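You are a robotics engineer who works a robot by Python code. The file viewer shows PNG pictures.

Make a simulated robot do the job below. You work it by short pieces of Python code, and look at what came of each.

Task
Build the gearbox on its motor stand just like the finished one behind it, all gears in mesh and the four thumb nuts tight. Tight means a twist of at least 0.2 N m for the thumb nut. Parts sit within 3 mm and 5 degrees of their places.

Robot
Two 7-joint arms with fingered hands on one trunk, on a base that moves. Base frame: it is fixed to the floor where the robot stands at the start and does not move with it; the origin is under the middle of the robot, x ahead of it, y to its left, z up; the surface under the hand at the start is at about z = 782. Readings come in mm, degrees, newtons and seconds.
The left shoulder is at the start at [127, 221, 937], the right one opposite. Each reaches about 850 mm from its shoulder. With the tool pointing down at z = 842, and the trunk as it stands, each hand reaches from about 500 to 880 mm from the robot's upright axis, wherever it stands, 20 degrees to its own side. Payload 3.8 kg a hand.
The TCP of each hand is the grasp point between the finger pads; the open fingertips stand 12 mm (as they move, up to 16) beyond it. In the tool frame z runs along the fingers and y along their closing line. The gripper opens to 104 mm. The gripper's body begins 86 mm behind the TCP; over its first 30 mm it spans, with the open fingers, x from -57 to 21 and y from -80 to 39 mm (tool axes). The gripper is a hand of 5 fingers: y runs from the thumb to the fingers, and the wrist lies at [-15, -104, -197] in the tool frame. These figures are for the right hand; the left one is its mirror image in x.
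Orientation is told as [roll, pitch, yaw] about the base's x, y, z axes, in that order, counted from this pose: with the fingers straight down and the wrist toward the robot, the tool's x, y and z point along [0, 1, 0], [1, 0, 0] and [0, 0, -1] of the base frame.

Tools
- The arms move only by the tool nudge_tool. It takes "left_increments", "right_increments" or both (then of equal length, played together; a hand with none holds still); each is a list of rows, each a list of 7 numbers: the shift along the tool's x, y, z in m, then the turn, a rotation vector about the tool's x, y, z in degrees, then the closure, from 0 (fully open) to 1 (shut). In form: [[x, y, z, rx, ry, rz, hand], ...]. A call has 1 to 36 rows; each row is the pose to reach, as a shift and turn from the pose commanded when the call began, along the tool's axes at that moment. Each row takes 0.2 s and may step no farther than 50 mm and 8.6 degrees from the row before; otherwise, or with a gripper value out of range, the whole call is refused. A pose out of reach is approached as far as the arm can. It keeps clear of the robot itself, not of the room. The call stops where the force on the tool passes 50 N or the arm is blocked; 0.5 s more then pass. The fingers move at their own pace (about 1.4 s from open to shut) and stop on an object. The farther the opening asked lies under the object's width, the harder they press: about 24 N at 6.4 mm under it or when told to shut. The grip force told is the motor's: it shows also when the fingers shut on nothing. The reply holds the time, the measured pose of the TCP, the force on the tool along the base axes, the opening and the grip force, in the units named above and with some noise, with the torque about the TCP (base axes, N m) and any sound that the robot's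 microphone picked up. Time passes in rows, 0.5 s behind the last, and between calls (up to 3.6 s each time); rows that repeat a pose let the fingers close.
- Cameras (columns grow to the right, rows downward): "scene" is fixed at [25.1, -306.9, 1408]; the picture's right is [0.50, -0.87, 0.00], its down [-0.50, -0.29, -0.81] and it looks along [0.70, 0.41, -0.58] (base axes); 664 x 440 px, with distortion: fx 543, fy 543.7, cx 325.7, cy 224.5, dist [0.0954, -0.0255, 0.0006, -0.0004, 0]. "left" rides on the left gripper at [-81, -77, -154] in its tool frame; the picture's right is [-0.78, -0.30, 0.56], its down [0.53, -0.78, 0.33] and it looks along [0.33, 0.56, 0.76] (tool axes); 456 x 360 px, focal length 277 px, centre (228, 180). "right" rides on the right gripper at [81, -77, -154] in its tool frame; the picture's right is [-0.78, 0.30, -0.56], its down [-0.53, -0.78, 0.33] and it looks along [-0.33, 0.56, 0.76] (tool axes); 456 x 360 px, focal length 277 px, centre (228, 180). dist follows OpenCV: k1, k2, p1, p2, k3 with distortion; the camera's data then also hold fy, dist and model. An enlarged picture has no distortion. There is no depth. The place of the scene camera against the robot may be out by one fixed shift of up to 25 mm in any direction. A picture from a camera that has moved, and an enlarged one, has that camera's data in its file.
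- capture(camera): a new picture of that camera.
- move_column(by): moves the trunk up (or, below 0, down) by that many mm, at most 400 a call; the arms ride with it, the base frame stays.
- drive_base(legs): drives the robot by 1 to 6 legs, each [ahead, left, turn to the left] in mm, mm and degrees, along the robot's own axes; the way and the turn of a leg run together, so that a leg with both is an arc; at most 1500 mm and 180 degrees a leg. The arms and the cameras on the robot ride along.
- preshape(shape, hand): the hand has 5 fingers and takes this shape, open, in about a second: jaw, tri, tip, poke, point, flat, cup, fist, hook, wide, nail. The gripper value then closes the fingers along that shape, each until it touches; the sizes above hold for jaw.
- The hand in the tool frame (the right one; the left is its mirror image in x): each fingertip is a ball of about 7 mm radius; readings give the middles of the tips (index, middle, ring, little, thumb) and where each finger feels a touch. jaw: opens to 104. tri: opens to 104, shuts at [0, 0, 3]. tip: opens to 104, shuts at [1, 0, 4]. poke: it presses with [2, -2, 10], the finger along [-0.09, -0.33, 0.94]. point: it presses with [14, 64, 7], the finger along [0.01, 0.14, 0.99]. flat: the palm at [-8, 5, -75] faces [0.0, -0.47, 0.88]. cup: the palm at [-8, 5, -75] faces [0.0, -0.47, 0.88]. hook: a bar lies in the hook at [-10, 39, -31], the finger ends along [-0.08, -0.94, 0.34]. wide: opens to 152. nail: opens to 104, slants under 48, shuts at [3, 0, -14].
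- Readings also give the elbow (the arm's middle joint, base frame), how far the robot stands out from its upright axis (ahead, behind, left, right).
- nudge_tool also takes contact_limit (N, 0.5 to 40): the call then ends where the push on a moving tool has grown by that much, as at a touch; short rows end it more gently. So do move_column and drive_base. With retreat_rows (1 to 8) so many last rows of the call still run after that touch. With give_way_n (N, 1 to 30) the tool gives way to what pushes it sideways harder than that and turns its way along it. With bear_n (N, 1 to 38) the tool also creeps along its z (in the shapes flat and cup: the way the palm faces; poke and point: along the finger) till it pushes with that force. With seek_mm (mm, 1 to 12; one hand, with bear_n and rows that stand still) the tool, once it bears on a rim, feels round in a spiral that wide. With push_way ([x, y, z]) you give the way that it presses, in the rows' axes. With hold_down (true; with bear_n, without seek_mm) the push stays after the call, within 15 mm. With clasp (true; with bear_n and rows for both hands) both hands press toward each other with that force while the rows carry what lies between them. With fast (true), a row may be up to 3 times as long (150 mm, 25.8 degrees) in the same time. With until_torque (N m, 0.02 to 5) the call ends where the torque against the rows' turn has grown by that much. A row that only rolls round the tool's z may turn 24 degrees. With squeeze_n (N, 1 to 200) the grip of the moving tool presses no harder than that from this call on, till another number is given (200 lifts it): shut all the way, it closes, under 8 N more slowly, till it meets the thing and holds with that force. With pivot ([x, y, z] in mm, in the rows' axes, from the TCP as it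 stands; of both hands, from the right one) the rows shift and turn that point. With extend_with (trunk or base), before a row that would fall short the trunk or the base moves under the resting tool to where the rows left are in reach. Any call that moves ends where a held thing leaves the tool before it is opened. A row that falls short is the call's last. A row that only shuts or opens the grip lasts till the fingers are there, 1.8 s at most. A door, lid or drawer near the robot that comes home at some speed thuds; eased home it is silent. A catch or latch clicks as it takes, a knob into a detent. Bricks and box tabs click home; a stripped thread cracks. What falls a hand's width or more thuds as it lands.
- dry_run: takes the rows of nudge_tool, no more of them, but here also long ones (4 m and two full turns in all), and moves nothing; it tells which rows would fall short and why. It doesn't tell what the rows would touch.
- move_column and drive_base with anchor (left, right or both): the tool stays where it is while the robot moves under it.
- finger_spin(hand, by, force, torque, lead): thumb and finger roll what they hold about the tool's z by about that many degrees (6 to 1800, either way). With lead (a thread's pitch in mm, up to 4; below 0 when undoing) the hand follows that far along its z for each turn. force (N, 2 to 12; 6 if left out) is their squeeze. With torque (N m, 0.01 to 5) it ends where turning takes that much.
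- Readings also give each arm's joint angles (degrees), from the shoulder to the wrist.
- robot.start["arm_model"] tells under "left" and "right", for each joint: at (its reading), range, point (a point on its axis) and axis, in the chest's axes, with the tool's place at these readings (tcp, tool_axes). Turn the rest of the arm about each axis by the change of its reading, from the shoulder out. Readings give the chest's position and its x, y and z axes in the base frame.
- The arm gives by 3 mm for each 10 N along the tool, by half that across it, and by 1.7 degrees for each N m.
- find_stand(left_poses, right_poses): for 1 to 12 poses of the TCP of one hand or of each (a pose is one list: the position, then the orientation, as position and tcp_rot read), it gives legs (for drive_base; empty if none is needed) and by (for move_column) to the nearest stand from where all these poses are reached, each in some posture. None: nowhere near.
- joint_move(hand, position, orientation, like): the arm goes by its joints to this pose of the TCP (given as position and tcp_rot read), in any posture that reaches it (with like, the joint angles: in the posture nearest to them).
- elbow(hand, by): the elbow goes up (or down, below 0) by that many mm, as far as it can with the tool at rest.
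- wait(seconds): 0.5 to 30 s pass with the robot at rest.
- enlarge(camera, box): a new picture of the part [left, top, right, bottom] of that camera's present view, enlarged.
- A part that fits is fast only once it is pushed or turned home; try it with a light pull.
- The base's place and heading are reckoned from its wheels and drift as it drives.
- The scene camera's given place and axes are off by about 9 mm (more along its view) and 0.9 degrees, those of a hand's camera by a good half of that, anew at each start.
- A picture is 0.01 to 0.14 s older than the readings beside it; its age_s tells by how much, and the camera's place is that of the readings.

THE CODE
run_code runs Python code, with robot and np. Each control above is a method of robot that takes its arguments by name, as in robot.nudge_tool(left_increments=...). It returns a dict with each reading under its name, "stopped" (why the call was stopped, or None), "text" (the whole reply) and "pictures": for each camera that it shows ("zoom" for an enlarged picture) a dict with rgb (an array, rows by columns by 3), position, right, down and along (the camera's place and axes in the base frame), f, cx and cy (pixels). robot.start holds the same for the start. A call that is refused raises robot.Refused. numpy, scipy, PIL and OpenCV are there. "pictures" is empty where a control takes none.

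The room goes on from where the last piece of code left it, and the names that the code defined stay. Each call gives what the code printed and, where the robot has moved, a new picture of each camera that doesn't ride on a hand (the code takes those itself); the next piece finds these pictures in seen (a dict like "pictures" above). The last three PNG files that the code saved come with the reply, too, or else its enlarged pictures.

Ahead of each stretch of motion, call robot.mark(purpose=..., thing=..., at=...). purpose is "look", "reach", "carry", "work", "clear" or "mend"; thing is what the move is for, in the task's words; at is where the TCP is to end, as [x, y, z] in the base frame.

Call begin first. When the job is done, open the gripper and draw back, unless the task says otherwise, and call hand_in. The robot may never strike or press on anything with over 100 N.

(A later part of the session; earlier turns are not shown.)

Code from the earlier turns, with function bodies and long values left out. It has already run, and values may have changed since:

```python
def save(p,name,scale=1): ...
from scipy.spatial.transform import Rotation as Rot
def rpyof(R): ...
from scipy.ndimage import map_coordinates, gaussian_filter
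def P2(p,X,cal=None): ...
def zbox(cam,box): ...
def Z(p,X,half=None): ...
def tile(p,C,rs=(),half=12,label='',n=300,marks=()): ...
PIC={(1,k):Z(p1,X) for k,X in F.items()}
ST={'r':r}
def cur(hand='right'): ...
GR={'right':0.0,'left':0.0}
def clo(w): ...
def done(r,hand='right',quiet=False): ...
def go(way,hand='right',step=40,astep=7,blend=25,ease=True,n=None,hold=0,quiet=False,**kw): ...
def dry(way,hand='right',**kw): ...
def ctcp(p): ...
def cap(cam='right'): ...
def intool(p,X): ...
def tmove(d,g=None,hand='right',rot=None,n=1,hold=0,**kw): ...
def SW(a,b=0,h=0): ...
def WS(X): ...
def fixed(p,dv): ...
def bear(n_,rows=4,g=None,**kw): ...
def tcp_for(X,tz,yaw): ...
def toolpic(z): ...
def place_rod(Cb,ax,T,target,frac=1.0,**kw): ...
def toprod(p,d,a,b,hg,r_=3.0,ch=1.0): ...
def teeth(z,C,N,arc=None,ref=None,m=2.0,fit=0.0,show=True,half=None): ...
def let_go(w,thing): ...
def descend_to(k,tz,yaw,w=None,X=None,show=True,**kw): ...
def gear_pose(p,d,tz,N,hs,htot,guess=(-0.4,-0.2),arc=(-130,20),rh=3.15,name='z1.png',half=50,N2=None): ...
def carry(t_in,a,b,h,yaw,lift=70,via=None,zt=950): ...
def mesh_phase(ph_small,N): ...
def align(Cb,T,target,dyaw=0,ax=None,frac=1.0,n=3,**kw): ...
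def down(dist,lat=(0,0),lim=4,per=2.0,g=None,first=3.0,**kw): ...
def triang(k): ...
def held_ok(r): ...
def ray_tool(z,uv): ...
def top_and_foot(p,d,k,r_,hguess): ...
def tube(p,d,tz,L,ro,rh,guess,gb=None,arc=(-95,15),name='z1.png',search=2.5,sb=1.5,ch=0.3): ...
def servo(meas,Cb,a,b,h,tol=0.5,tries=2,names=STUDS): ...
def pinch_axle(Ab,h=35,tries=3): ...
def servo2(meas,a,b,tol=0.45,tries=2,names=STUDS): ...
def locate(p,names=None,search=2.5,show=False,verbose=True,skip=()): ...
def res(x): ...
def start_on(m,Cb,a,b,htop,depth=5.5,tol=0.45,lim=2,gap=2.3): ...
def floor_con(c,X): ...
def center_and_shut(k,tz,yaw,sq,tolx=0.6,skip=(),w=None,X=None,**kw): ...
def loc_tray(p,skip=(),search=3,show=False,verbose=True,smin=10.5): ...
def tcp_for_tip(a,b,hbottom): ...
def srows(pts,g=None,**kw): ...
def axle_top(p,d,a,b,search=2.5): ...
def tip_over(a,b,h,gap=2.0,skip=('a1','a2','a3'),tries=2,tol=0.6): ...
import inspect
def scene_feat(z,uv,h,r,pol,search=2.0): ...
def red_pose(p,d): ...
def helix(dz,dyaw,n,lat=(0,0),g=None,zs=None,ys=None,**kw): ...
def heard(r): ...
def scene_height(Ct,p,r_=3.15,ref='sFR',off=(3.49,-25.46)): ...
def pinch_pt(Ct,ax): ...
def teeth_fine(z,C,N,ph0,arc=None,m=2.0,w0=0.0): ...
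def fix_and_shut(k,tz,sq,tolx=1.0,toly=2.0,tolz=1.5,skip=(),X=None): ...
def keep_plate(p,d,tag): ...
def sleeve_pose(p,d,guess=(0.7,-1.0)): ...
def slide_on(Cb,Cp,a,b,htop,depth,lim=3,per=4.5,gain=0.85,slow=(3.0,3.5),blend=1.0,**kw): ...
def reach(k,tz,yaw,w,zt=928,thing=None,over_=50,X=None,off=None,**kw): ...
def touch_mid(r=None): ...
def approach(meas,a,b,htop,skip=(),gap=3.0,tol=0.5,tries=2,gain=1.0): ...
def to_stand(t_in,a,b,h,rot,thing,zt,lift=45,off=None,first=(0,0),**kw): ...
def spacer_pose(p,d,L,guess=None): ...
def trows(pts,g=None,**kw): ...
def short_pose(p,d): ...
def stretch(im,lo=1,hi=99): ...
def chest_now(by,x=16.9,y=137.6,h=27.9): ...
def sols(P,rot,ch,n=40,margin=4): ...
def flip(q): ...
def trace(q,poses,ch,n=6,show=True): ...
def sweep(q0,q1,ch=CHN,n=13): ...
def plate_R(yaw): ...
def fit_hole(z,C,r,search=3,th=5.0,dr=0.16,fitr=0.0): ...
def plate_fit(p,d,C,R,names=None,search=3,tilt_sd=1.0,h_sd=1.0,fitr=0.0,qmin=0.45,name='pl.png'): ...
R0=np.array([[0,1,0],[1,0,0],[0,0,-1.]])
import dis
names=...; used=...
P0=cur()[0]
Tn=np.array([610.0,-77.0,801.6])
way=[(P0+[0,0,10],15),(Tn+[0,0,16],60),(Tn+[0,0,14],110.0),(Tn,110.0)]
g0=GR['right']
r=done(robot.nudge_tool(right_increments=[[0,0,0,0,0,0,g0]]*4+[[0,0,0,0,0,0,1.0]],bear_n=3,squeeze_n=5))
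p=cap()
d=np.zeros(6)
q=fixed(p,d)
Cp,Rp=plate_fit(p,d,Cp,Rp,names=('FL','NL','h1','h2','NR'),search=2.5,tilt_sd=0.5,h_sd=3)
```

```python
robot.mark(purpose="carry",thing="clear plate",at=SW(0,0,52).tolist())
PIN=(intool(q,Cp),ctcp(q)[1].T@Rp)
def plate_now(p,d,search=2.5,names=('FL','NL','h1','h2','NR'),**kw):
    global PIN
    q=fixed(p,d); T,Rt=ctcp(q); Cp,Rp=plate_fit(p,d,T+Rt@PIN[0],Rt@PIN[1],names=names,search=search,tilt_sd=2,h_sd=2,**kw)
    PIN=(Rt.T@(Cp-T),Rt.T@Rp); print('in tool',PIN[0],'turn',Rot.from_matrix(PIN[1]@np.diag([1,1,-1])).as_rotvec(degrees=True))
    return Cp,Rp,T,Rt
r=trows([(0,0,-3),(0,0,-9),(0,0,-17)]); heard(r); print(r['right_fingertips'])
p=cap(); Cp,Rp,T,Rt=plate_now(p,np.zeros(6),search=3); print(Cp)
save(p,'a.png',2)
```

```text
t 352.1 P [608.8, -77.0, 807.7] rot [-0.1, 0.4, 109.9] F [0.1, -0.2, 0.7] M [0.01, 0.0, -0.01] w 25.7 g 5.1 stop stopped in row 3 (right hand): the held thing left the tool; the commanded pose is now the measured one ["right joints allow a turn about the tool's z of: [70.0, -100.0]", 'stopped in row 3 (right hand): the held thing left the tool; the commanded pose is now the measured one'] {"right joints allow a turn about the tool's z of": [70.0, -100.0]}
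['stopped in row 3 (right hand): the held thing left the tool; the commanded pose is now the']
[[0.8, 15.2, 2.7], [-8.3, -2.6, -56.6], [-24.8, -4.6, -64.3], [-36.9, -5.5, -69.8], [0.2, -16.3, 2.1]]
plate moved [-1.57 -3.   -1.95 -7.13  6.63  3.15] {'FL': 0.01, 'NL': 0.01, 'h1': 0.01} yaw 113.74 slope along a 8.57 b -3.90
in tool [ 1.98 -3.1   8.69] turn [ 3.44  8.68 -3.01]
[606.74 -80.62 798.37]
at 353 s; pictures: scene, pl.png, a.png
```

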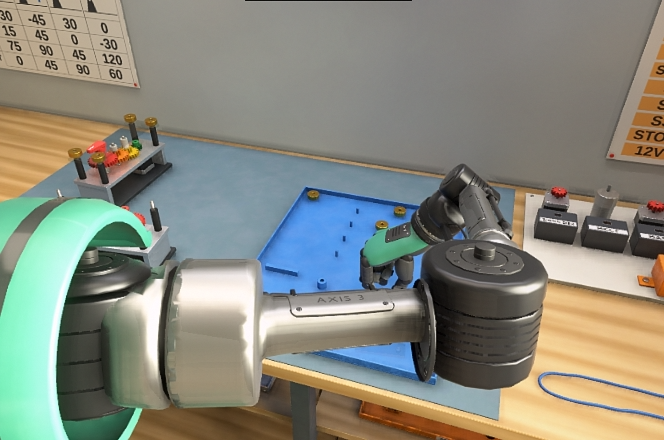

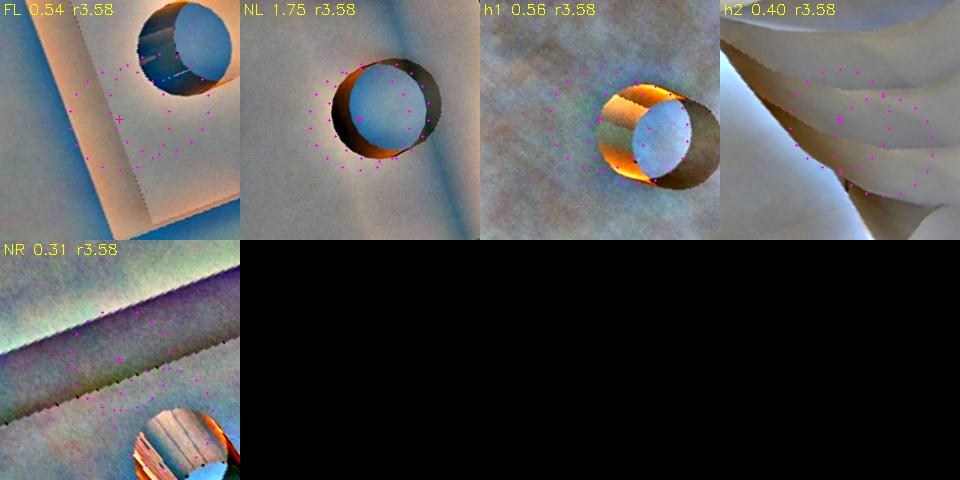

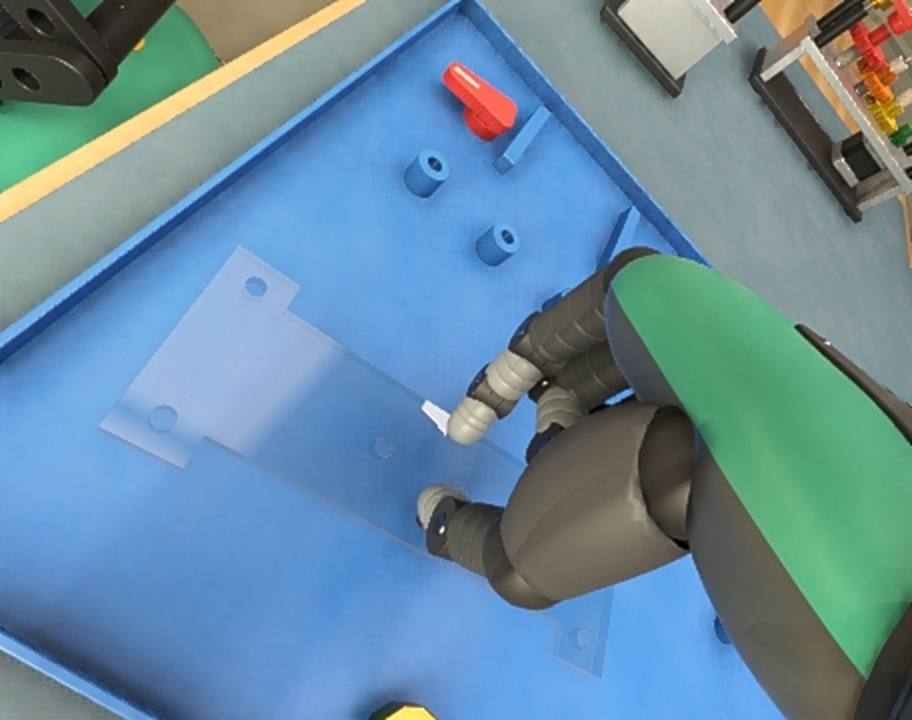

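```python
robot.mark(purpose="mend",thing="clear plate",at=[609.5,-77.5,782])
r=done(robot.preshape(shape='nail',hand='right')); GR['right']=0.0; print(r['right_fingertips'])
r=tmove((0,0,0),g=clo(58)); print(r['right_fingertips'])
p=cap(); d=np.zeros(6); q=fixed(p,d)
Cp,Rp=plate_fit(p,d,np.array([609.4,-76.8,791.5]),plate_R(110.3),names=('FL','NL','h1','h2','NR'),search=4,tilt_sd=0.3,h_sd=3)
print('centre',Cp,'in tool',intool(q,Cp),'tool',rpyof(ctcp(q)[1]))
save(p,'a.png',2)
s=cap('scene'); save(zbox('scene',[345,230,435,310]),'b.png',1.5)
```

```text
t 353.9 P [608.5, -77.0, 808.0] rot [-0.1, 0.4, 109.9] F [0.2, -0.1, 0.6] M [-0.01, 0.0, 0.01] w 95.0 g 0.0 stop None [] {}
[[0.5, 55.2, 4.0], [-8.7, -3.8, -46.6], [-24.9, -7.4, -56.4], [-36.4, -8.5, -61.7], [0.6, -58.0, 2.5]]
t 355.5 P [608.5, -77.0, 808.0] rot [-0.1, 0.4, 109.9] F [-0.2, 0.0, 0.6] M [-0.01, 0.0, 0.04] w 58.7 g 0.1 stop None ["right joints allow a turn about the tool's z of: [70.0, -100.0]"] {'right_mean force': [0.06, -0.13, -0.09], "right joints allow a turn about the tool's z of": [70.0, -100.0]}
[[0.9, 32.9, -5.7], [-8.7, -3.8, -49.4], [-25.3, -7.1, -58.2], [-36.0, -7.6, -63.5], [0.4, -33.8, -7.1]]
plate moved [-1.   -2.35 -0.36 -0.04 -0.6  -0.25] {'FL': 0.06, 'NL': 0.52, 'h1': 0.03, 'h2': 0.21, 'NR': 0.06} yaw 110.05 slope along a -0.55 b -0.25
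centre [608.4  -79.15 791.14] in tool [-0.16 -2.25 15.91] tool [ -0.19   0.7  110.49]
at 356 s; pictures: scene, pl.png, a.png, b.png
```

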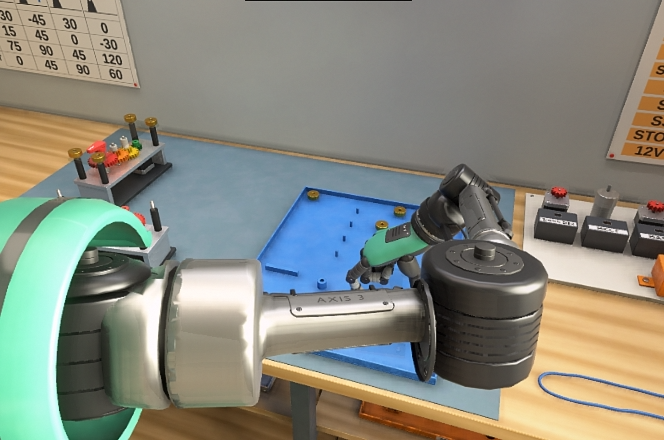

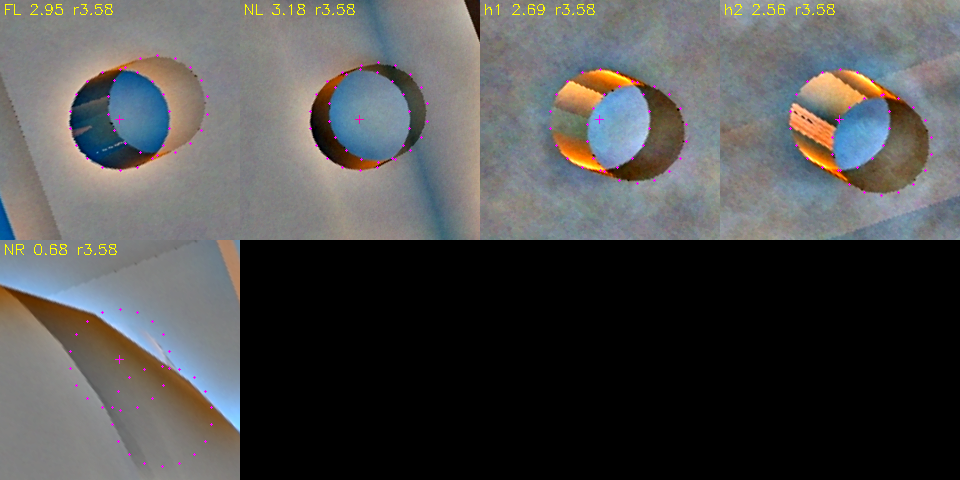

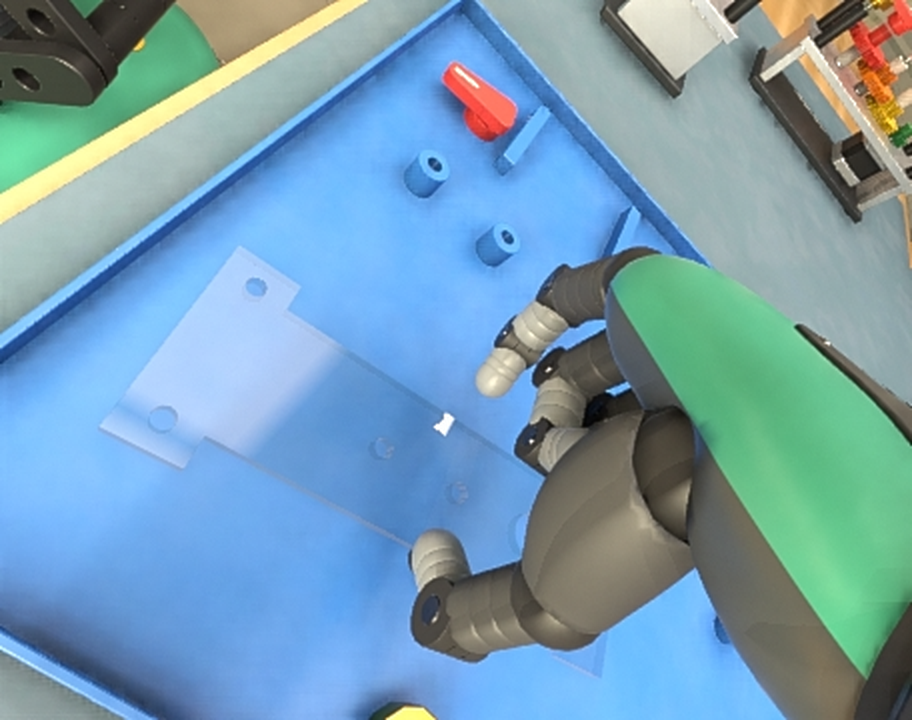

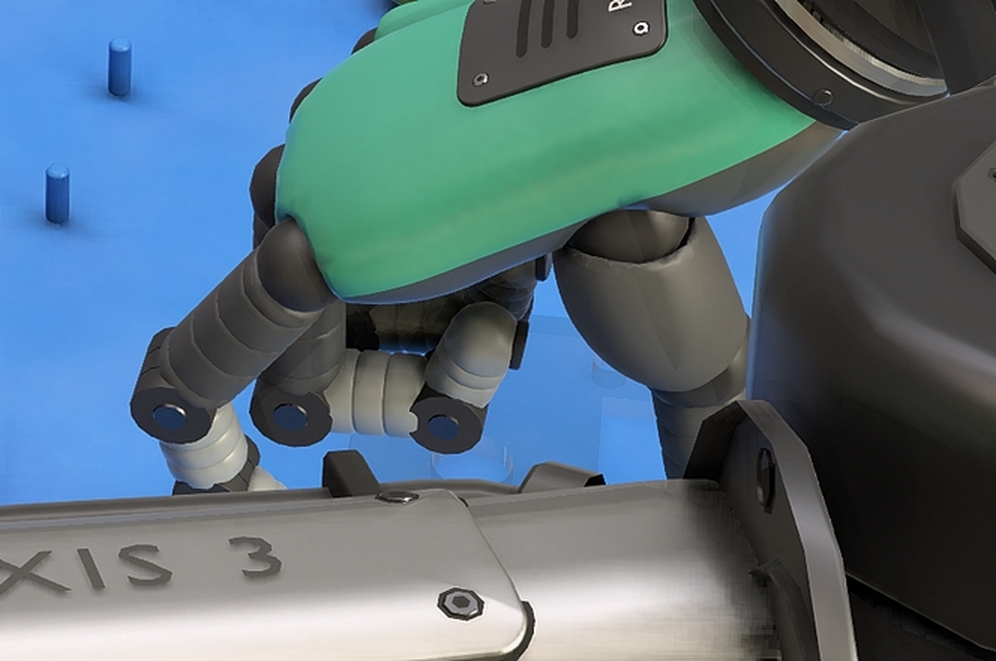

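```python
save(zbox('right',[190,255,266,335]),'a.png',2); save(zbox('right',[220,145,296,215]),'b.png',2)
print(robot.start.keys()); 
r=ST['r']; print([k for k in r.keys()])
import re
print([l for l in robot.start['text'].split('\n')][:40] if 'text' in robot.start else '')
```

```text
dict_keys(['stopped', 'text', 'clock', 'left_position', 'left_tcp_rot', 'left_force', 'left_moment', 'left_gripper_width', 'left_gripper_force', 'left_shape', 'left_fingertips', 'left_joint angles', 'left_elbow', 'right_position', 'right_tcp_rot', 'right_force', 'right_moment', 'right_gripper_width', 'right_gripper_force', 'right_shape', 'right_fingertips', 'right_joint angles', 'right_elbow', 'trunk travel left (down, up)', 'robot x, y, heading', 'stands out', 'chest position', 'chest axes', 'pictures', 'arm_model'])
['stopped', 'text', 'clock', 'left_position', 'left_tcp_rot', 'left_force', 'left_mean force', 'left_moment', 'left_gripper_width', 'left_gripper_force', 'left_shape', 'left_fingertips', 'left_joint angles', 'left_elbow', 'right_position', 'right_tcp_rot', 'right_force', 'right_mean force', 'right_moment', 'right_gripper_width', 'right_gripper_force', 'right_shape', 'right_fingertips', 'right_joint angles', 'right_elbow', "right joints allow a turn about the tool's z of", 'trunk travel left (down, up)', 'robot x, y, heading', 'stands out', 'chest position', 'chest axes', 'pictures']
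['clock: 0.0', 'left_position: [468.4, 297.1, 1040.5]', 'left_tcp_rot: [0.0, 0.0, 0.0]', 'left_force: [0.3, -1.1, 0.5]', 'left_moment: [-0.03, 0.02, -0.01]', 'left_gripper_width: 103.9', 'left_gripper_force: 0.0', 'left_shape: jaw', 'left_fingertips: [[-6.2, 57.8, 2.6], [11.4, 58.9, 3.8], [28.0, 60.3, -0.7], [43.0, 56.9, -19.5], [-0.2, -60.1, 1.7]]', 'left_joint angles: [124.4, 67.4, -41.6, 112.7, 89.2, -115.2, 40.8]', 'left_elbow: [251.4, 484.3, 982.9]', 'right_position: [490.1, -67.9, 1100.6]', 'right_tcp_rot: [0.0, 0.1, 0.0]', 'right_force: [-0.3, 0.1, 0.3]', 'right_moment: [0.01, -0.04, -0.01]', 'right_gripper_width: 103.7', 'right_gripper_force: 0.1', 'right_shape: jaw', 'right_fingertips: [[5.5, 58.4, 3.3], [-11.4, 59.4, 3.6], [-27.5, 59.8, 0.4], [-43.1, 57.1, -18.5], [-0.5, -59.0, 2.3]]', 'right_joint angles: [147.5, 28.9, -63.1, 94.4, -91.8, 115.2, -115.7]', 'right_elbow: [343.7, -336.9, 1092.5]', 'trunk travel left (down, up): [-50.0, 406.0]', 'robot x, y, heading: [-3.3, 0.1, -0.0]', 'stands out: [566.0, 316.0, 560.0, 415.0]', 'chest position: [90.6, -0.0, 952.9]', 'chest axes: [[0.9097, 0.0, -0.4153], [0.0, 1.0, -0.0001], [0.4153, 0.0001, 0.9097]]']
at 356 s; pictures: a.png, b.png
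```

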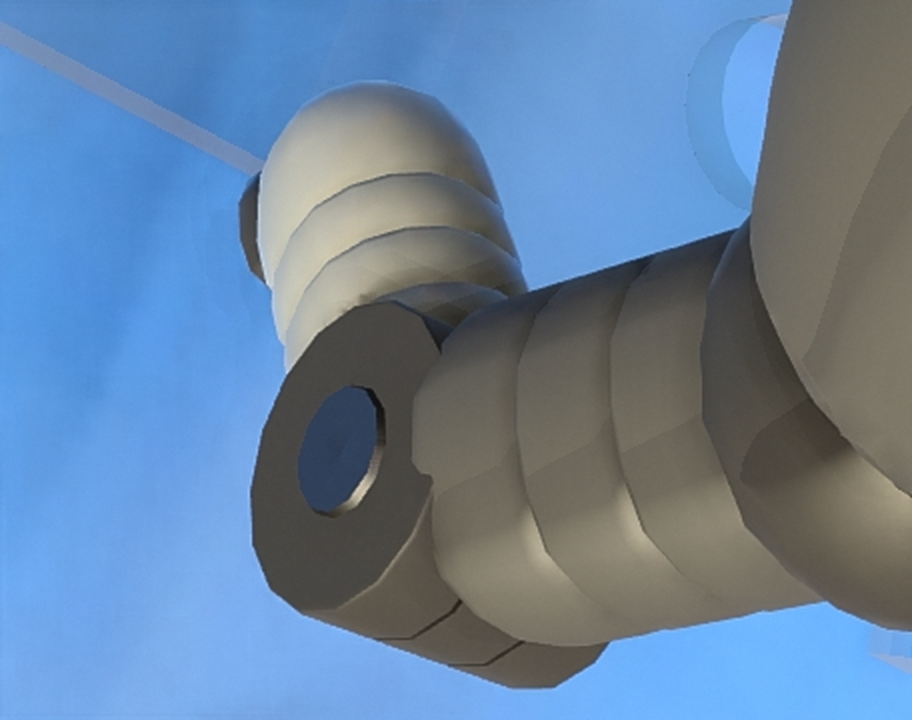

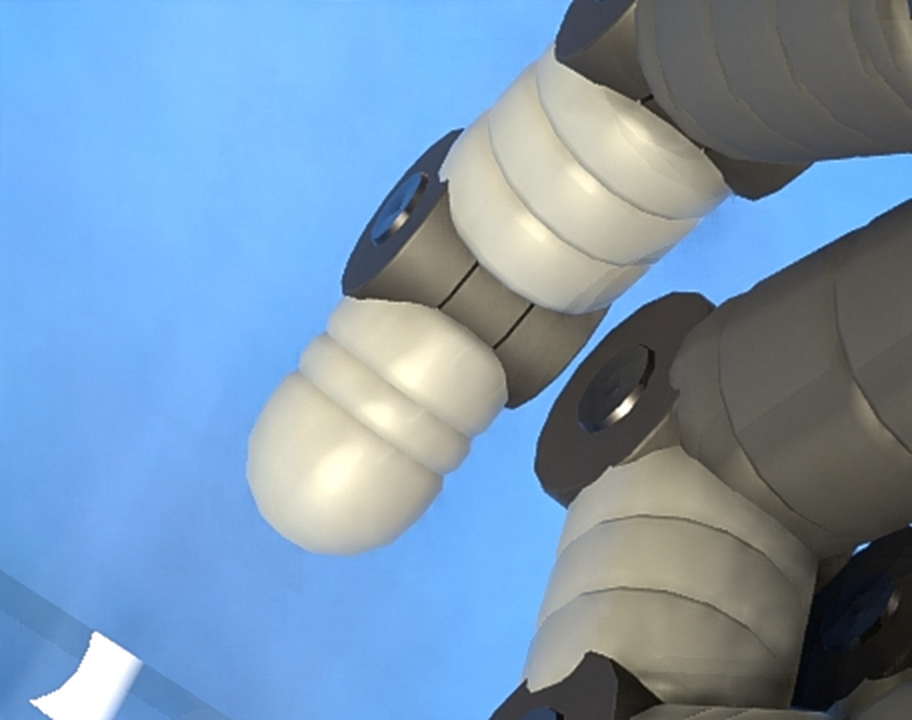

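```python
r=trows([(0.4,-1.6,5,clo(55)),(0.4,-1.6,12,clo(55)),(0.4,-1.6,16,clo(55))]); print(r['right_fingertips'])
r=bear(3,rows=4); heard(r); print(r['right_fingertips'])
p=cap(); d=np.zeros(6); q=fixed(p,d)
Cp,Rp=plate_fit(p,d,np.array([609,-78,791.5]),plate_R(110.1),names=('FL','NL','h1','h2'),search=4,tilt_sd=0.3,h_sd=3)
print('centre',Cp,'in tool',intool(q,Cp),'tool',rpyof(ctcp(q)[1]))
save(zbox('right',[170,160,310,330]),'a.png',2)
```

```text
t 356.6 P [609.5, -80.0, 791.9] rot [-0.1, 0.4, 109.9] F [-0.1, -0.1, 0.3] M [-0.03, 0.01, 0.0] w 55.6 g 0.1 stop None ["right joints allow a turn about the tool's z of: [60.0, -100.0]"] {"right joints allow a turn about the tool's z of": [60.0, -100.0]}
[[0.4, 33.7, -8.5], [-8.9, -4.1, -47.0], [-25.0, -6.9, -54.8], [-35.3, -8.0, -60.5], [-0.2, -34.7, -9.3]]
t 357.7 P [609.4, -79.8, 788.2] rot [-0.1, 0.4, 109.9] F [-0.5, -0.1, 0.8] M [0.01, 0.03, -0.02] w 55.6 g 0.1 stop None ["right joints allow a turn about the tool's z of: [60.0, -100.0]"] {'right_mean force': [0.29, 0.07, -0.17], "right joints allow a turn about the tool's z of": [60.0, -100.0]}
['right_mean force: [0.29, 0.07, -0.17]']
[[0.4, 33.7, -8.5], [-8.9, -4.1, -47.0], [-25.0, -6.9, -54.8], [-35.3, -8.0, -60.5], [0.3, -36.0, -9.4]]
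plate moved [ 1.05 -0.41 -0.49  0.06  0.12  0.29] {'FL': 0.02, 'NL': 0.03, 'h1': 0.05, 'h2': 0.02} yaw 110.39 slope along a 0.09 b 0.10
centre [610.05 -78.41 791.01] in tool [-0.89 -0.25 -3.79] tool [ -0.09   0.75 110.42]
at 358 s; pictures: scene, pl.png, a.png
```

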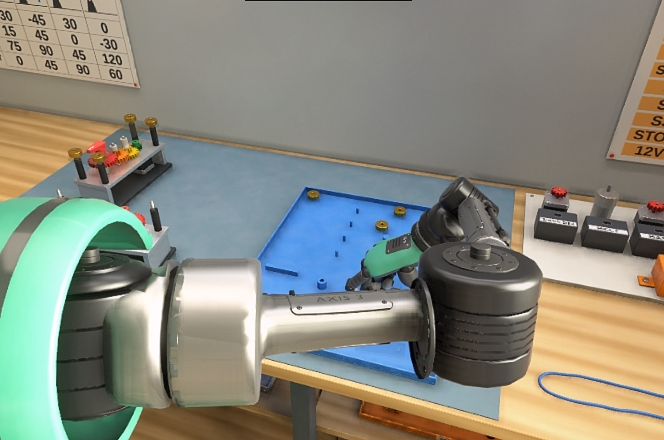

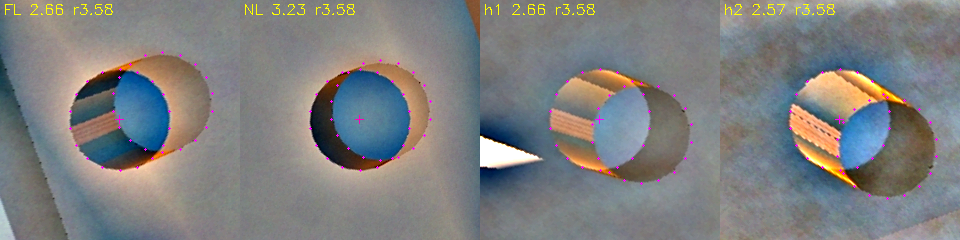

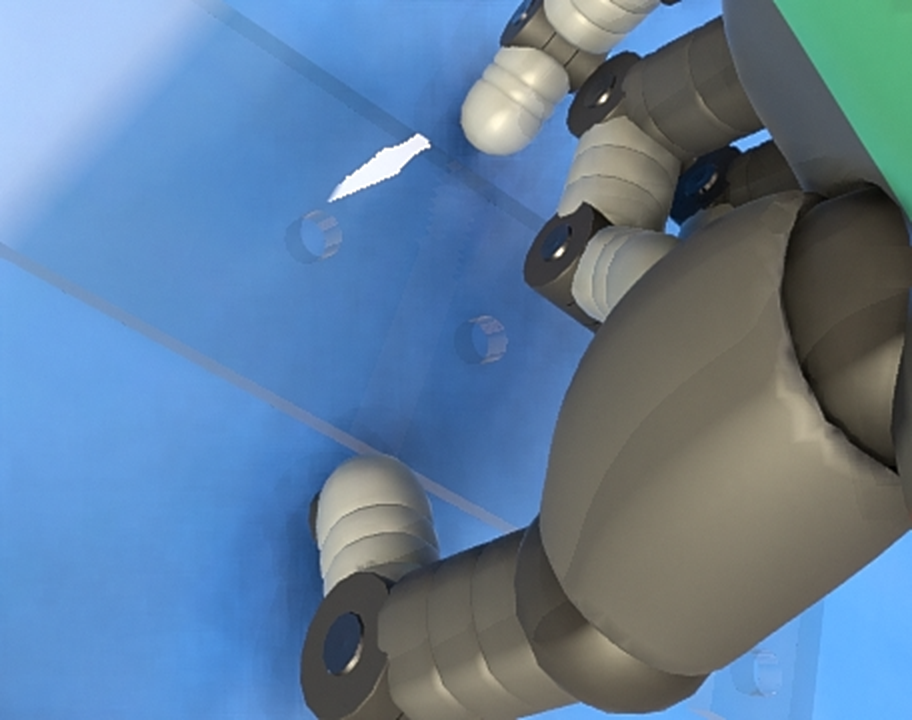

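```python
r=trows([(0,0,2,clo(50)),(0,0,4,clo(50))]); print(r['right_fingertips'])
g0=GR['right']
r=done(robot.nudge_tool(right_increments=[[0,0,0,0,0,0,g0]]*5,bear_n=3.5)); heard(r); print(r['right_fingertips'])
p=cap(); d=np.zeros(6); q=fixed(p,d)
Cp,Rp=plate_fit(p,d,Cp,Rp,names=('FL','NL','h1','h2'),search=2.5,tilt_sd=0.3,h_sd=3)
print('centre',Cp,'in tool',intool(q,Cp),'tool',rpyof(ctcp(q)[1]))
save(zbox('right',[170,160,310,330]),'a.png',2)
```

```text
t 358.5 P [609.3, -79.5, 783.4] rot [-0.1, 0.4, 109.9] F [0.2, 0.6, 0.0] M [0.03, 0.01, -0.01] w 52.6 g 5.4 stop None ["right joints allow a turn about the tool's z of: [60.0, -100.0]"] {'right_touch': [[0.3, 25.3, -6.5], None, None, None, [-0.1, -25.3, -6.4]], "right joints allow a turn about the tool's z of": [60.0, -100.0]}
[[1.2, 30.4, -10.6], [-9.5, -3.2, -50.7], [-25.3, -6.6, -58.5], [-36.1, -8.3, -64.0], [-0.2, -30.5, -11.2]]
t 359.6 P [609.7, -79.5, 781.3] rot [-0.1, 0.6, 109.8] F [0.3, -0.3, 2.5] M [0.05, -0.02, 0.02] w 51.8 g 4.8 stop None ["right joints allow a turn about the tool's z of: [60.0, -100.0]"] {'right_mean force': [-0.13, -0.14, 2.38], 'right_touch': [[1.9, 25.1, -6.9], None, None, None, [-0.1, -26.3, -8.2]], "right joints allow a turn about the tool's z of": [60.0, -100.0]}
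['right_mean force: [-0.13, -0.14, 2.38]']
[[0.9, 28.2, -13.0], [-9.0, -2.8, -56.6], [-24.6, -4.9, -63.8], [-37.0, -6.5, -69.0], [-0.4, -31.3, -12.0]]
plate moved [-0.47  0.8   1.22  0.08 -0.09  0.01] {'FL': 0.01, 'NL': 0.01, 'h1': 0.04, 'h2': 0.02} yaw 110.41 slope along a -0.02 b 0.14
centre [609.58 -77.61 792.23] in tool [-0.51 -0.56 -9.29] tool [ -0.27   0.78 110.39]
at 360 s; pictures: scene, pl.png, a.png
```

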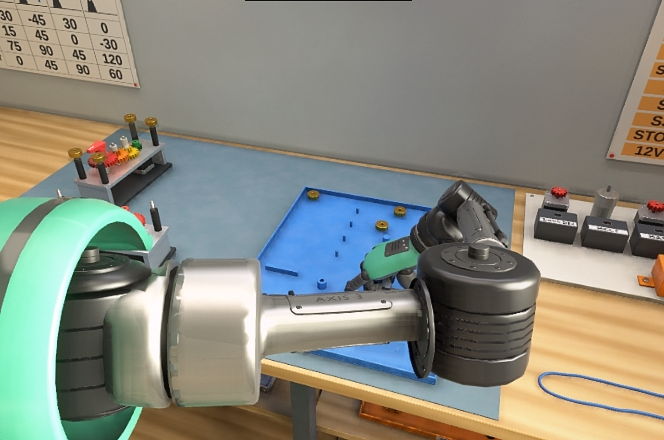

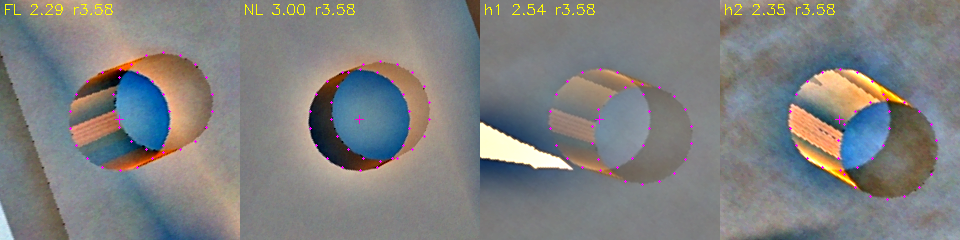

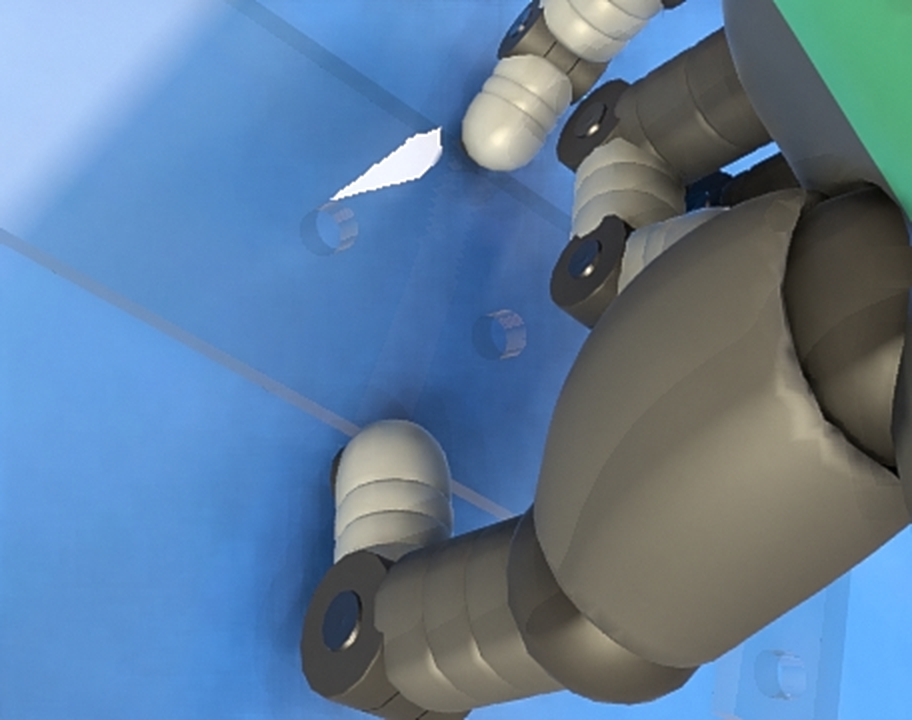

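```python
r=done(robot.nudge_tool(right_increments=[[0,0,0,0,0,0,1.0]]*3,bear_n=3.5,squeeze_n=8)); GR['right']=1.0; heard(r); print(r['right_fingertips'])
p=cap(); d=np.zeros(6); q=fixed(p,d)
Cp,Rp=plate_fit(p,d,Cp,Rp,names=('FL','NL','h1','h2','NR'),search=2.5,tilt_sd=1,h_sd=3)
print('centre',Cp,'in tool',intool(q,Cp),'tool',rpyof(ctcp(q)[1]))
PIN=(intool(q,Cp),ctcp(q)[1].T@Rp)
save(zbox('right',[170,160,310,330]),'a.png',2)
```

```text
t 360.4 P [609.8, -79.5, 781.3] rot [-0.2, 0.5, 109.9] F [0.6, 0.6, 2.9] M [0.04, 0.0, 0.02] w 51.8 g 5.1 stop None ["right joints allow a turn about the tool's z of: [60.0, -100.0]"] {'right_mean force': [0.0, -0.21, 3.85], 'right_touch': [[2.0, 25.3, -7.2], None, None, None, [-0.1, -26.4, -8.0]], "right joints allow a turn about the tool's z of": [60.0, -100.0]}
['right_mean force: [0.0, -0.21, 3.85]']
[[0.9, 28.2, -13.0], [-8.5, -4.1, -55.8], [-25.1, -6.3, -61.9], [-37.4, -6.9, -69.0], [-0.4, -31.3, -12.0]]
plate moved [ 0.05 -0.06  0.09  0.07 -0.19 -0.09] {'FL': 0.05, 'NL': 0.07, 'h1': 0.03, 'h2': 0.05, 'NR': 0.02} yaw 110.31 slope along a -0.22 b 0.15
centre [609.63 -77.66 792.32] in tool [-0.47 -0.62 -9.39] tool [ -0.27   0.79 110.42]
at 360 s; pictures: scene, pl.png, a.png
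```

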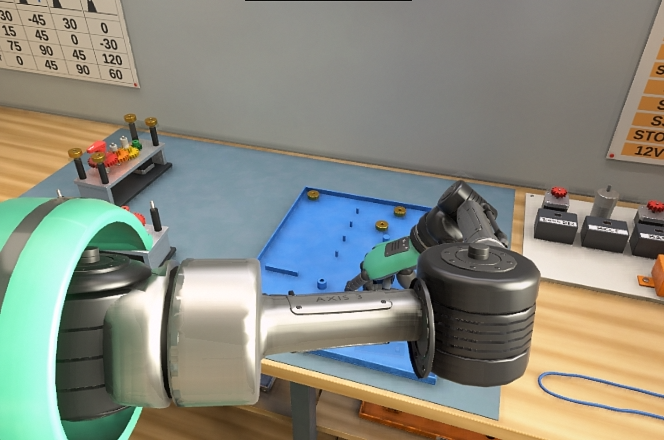

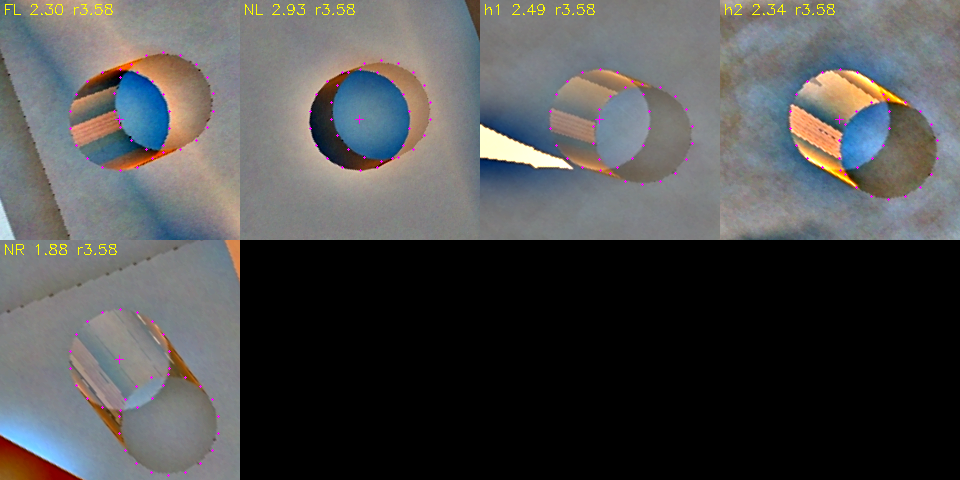

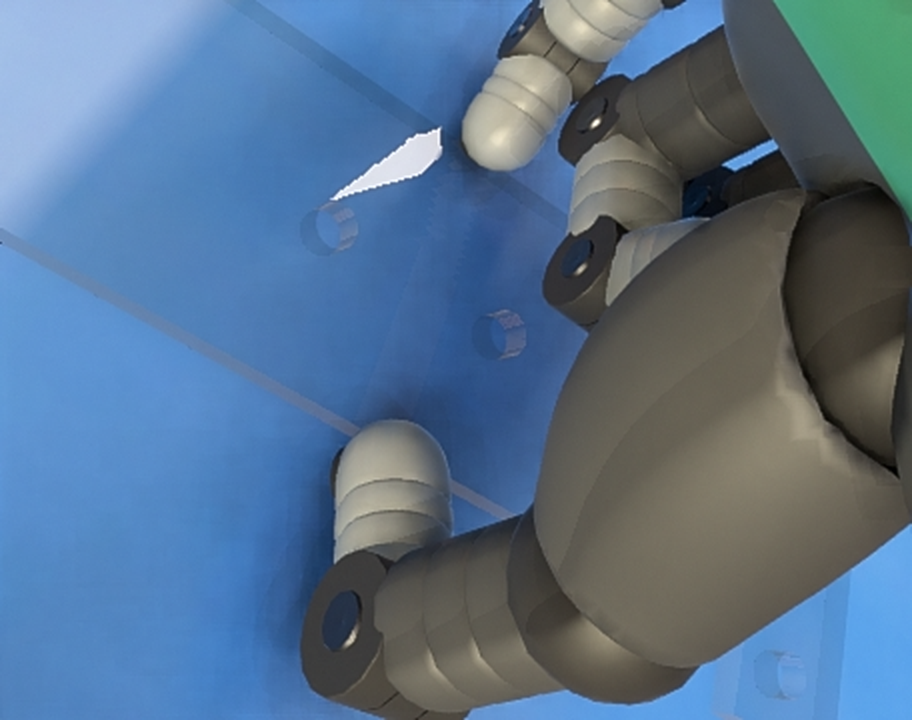

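```python
robot.mark(purpose="carry",thing="clear plate",at=SW(0,0,36).tolist())
r=trows([(0,0,-2),(0,0,-5),(0,0,-9)]); heard(r); print(r['right_fingertips'])
p=cap(); 
if r['stopped'] is None:
    Cp,Rp,T,Rt=plate_now(p,np.zeros(6),search=3.5); print(Cp)
save(zbox('right',[170,160,310,330]),'a.png',2)
```

```text
t 361.8 P [608.8, -79.4, 789.2] rot [-0.2, 0.5, 109.9] F [0.3, -0.1, -0.5] M [-0.02, 0.02, 0.05] w 33.9 g 0.0 stop stopped in row 3 (right hand): the held thing left the tool; the commanded pose is now the measured one ["right joints allow a turn about the tool's z of: [60.0, -100.0]", 'stopped in row 3 (right hand): the held thing left the tool; the commanded pose is now the measured one'] {"right joints allow a turn about the tool's z of": [60.0, -100.0]}
['stopped in row 3 (right hand): the held thing left the tool; the commanded pose is now the']
[[2.1, 20.9, -14.2], [-8.9, -3.8, -47.1], [-25.0, -7.0, -54.9], [-35.7, -8.0, -62.0], [0.9, -27.9, -14.6]]
at 362 s; pictures: scene, a.png
```

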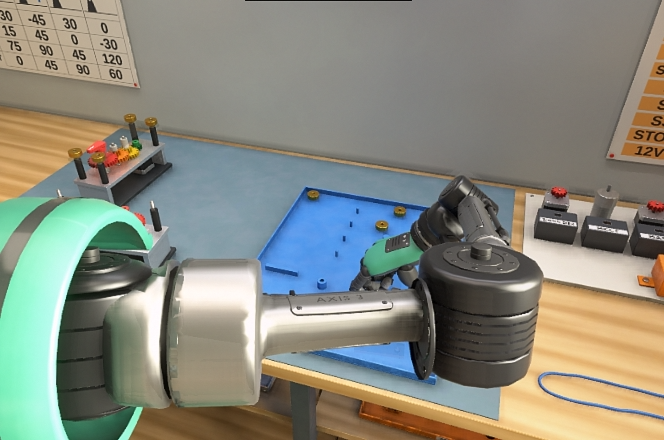

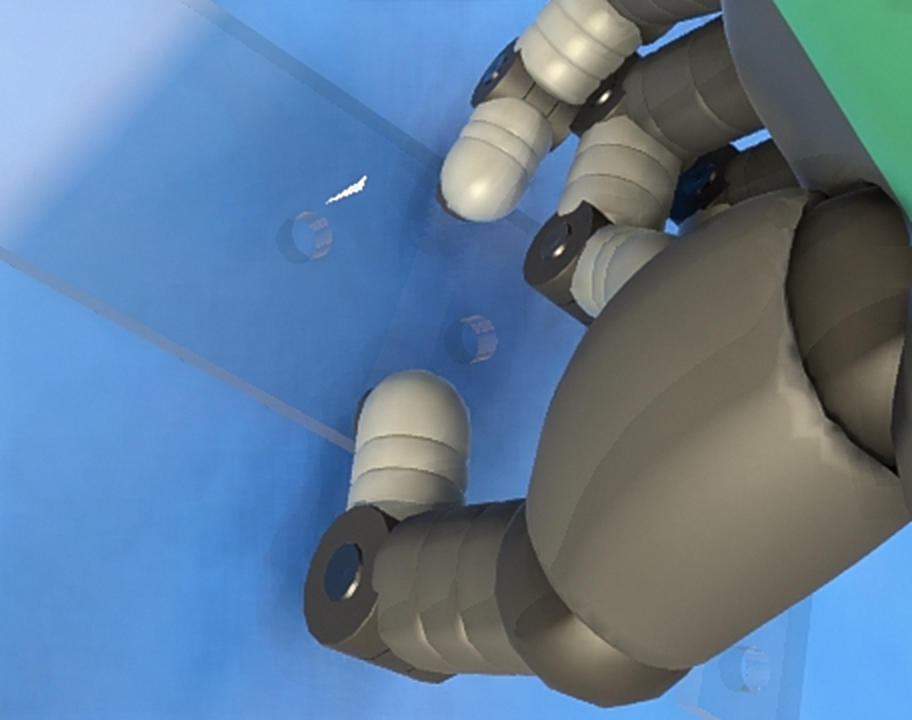

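```python
robot.mark(purpose="mend",thing="clear plate",at=[609.5,-79,794])
r=trows([(0,0,-7,clo(40)),(0,0,-15,clo(48)),(0,0,-18,clo(52))])
r=done(robot.preshape(shape='tip',hand='right')); GR['right']=0.0
r=trows([(0,0,0,clo(54))]); print(r['right_fingertips'])
p=cap(); d=np.zeros(6); q=fixed(p,d)
Cp,Rp=plate_fit(p,d,np.array([609.4,-78,791.5]),plate_R(110.3),names=('FL','NL','h1','h2','NR'),search=4,tilt_sd=0.3,h_sd=3)
t=intool(q,Cp); print('centre',Cp,'in tool',t,'tool',rpyof(ctcp(q)[1]))
# waist edges
z=fixed(Z(p,Cp+Rp@[45,0,0],half=70),d); save(stretch(tile(z,Cp+Rp@[45,0,0],half=40,n=800)),'a.png')
for sg in (1,-1):
    bs=np.arange(22,28,0.05); v=[]
    for b_ in bs:
        X=Cp+np.array([Rp@[a_,sg*b_,0] for a_ in np.arange(30,60,1.0)]); uv=P2(z,X); v.append(np.mean([map_coordinates(z['rgb'][...,k].astype(float),[uv[:,1]-0.5,uv[:,0]-0.5],order=1).mean() for k in range(3)]))
    g=np.abs(np.gradient(gaussian_filter(np.array(v),2))); print(sg,[(round(bs[i],2),round(g[i],2)) for i in range(1,len(g)-1) if g[i]>g[i-1] and g[i]>g[i+1] and g[i]>0.15])
```

```text
t 363.3 P [608.8, -78.9, 807.7] rot [-0.2, 0.5, 109.9] F [-0.8, 0.2, 0.1] M [0.0, 0.01, 0.05] w 51.6 g 0.1 stop None ["right joints allow a turn about the tool's z of: [70.0, -100.0]"] {"right joints allow a turn about the tool's z of": [70.0, -100.0]}
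t 364.2 P [608.7, -78.8, 807.5] rot [-0.1, 0.5, 109.9] F [0.0, 0.3, -0.3] M [0.01, -0.01, 0.0] w 90.8 g 0.0 stop None [] {}
t 365.7 P [608.7, -78.9, 807.5] rot [-0.1, 0.5, 109.9] F [0.4, 0.0, 0.4] M [-0.01, -0.04, -0.03] w 54.4 g 0.0 stop None ["right joints allow a turn about the tool's z of: [70.0, -100.0]"] {'right_mean force': [0.08, -0.21, 0.06], "right joints allow a turn about the tool's z of": [70.0, -100.0]}
[[0.1, 34.4, 3.2], [-8.9, -3.8, -47.1], [-25.0, -7.0, -54.9], [-35.7, -8.0, -62.0], [-0.5, -35.2, 3.4]]
plate moved [-1.23  1.3  -0.5   0.16 -0.09  0.01] {'FL': 0.04, 'NL': 0.07, 'h1': 0.05, 'h2': 0.04, 'NR': 0.03} yaw 110.31 slope along a -0.14 b 0.12
centre [608.17 -76.7  791.  ] in tool [-0.94 -0.6  16.45] tool [ -0.15   0.73 110.44]
1 [(np.float64(22.15), np.float64(0.96)), (np.float64(24.95), np.float64(0.6))]
-1 [(np.float64(25.0), np.float64(0.3)), (np.float64(26.45), np.float64(0.96))]
at 366 s; pictures: scene, pl.png, a.png
```

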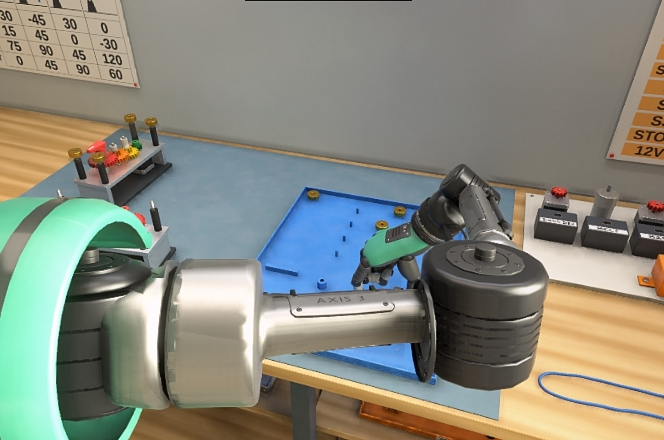

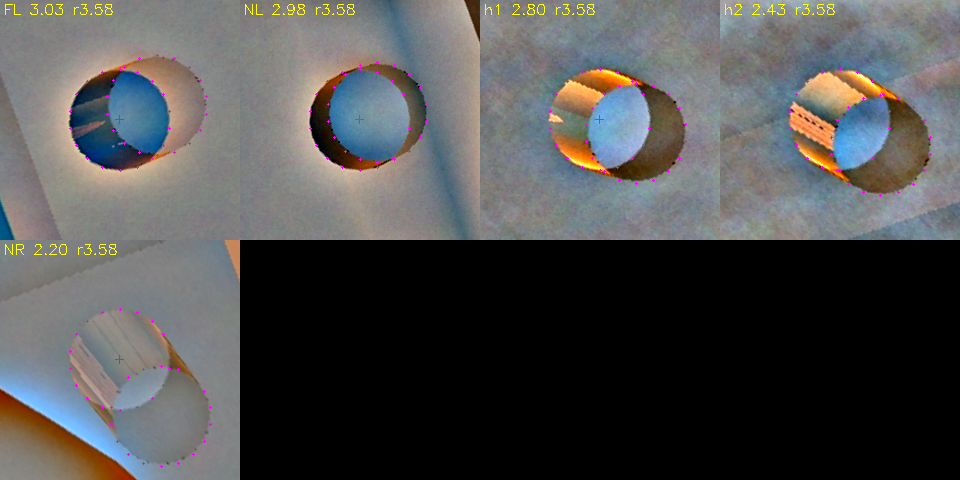

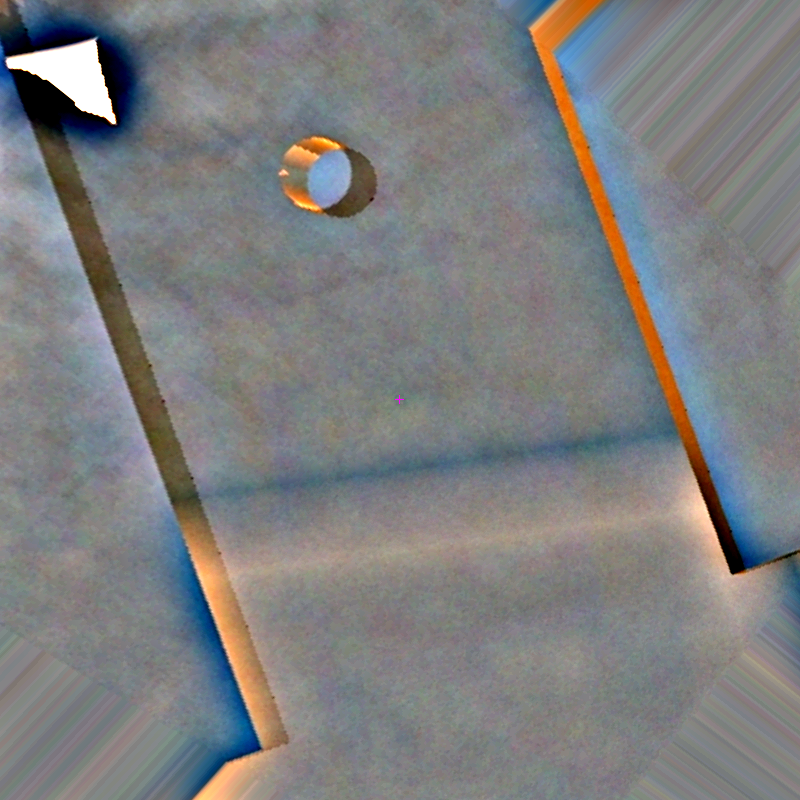

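```python
r=trows([(0,-0.2,3,clo(50.5)),(0,-0.2,7,clo(50.5)),(0,-0.2,10,clo(50.5))]); print(r['right_fingertips'])
r=bear(8,rows=7); heard(r); print(r['right_fingertips'])
p=cap(); d=np.zeros(6); q=fixed(p,d)
Cp,Rp=plate_fit(p,d,Cp,Rp,names=('FL','NL','h1','h2','NR'),search=3,tilt_sd=0.3,h_sd=3)
t=intool(q,Cp); print('centre',Cp,'in tool',t,'tool',rpyof(ctcp(q)[1]))
save(zbox('right',[170,160,310,330]),'a.png',2)
```

```text
t 366.7 P [607.1, -79.4, 798.1] rot [-0.2, 0.5, 109.8] F [0.1, 0.5, 0.4] M [0.04, -0.01, 0.01] w 49.9 g 0.0 stop None ["right joints allow a turn about the tool's z of: [60.0, -100.0]"] {'right_touch': [[3.5, 35.3, 12.2], None, None, None, None], "right joints allow a turn about the tool's z of": [60.0, -100.0]}
[[0.0, 32.9, 3.8], [-8.9, -3.8, -47.1], [-25.0, -7.0, -54.9], [-35.7, -8.0, -62.0], [0.0, -32.6, 2.8]]
t 368.6 P [608.1, -78.2, 797.9] rot [-0.2, 0.0, 109.8] F [0.5, -1.5, 6.0] M [0.17, 0.11, 0.05] w 50.2 g 0.0 stop None ["right joints allow a turn about the tool's z of: [60.0, -100.0]"] {'right_mean force': [0.22, -1.08, 7.06], 'right_touch': [[2.8, 33.6, 12.2], None, None, None, None], "right joints allow a turn about the tool's z of": [60.0, -100.0]}
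['right_mean force: [0.22, -1.08, 7.06]']
[[0.0, 32.9, 3.8], [-8.9, -3.8, -47.1], [-25.0, -7.0, -54.9], [-35.7, -8.0, -62.0], [0.0, -32.6, 2.8]]
plate moved [ 0.02 -2.    0.59  0.08 -0.02 -0.02] {'FL': 0.04, 'NL': 0.07, 'h1': 0.02, 'h2': 0.07, 'NR': 0.03} yaw 110.29 slope along a -0.19 b 0.19
centre [608.18 -78.71 791.59] in tool [-1.23  0.07  5.99] tool [ -0.27   0.44 110.41]
at 369 s; pictures: scene, pl.png, a.png
```

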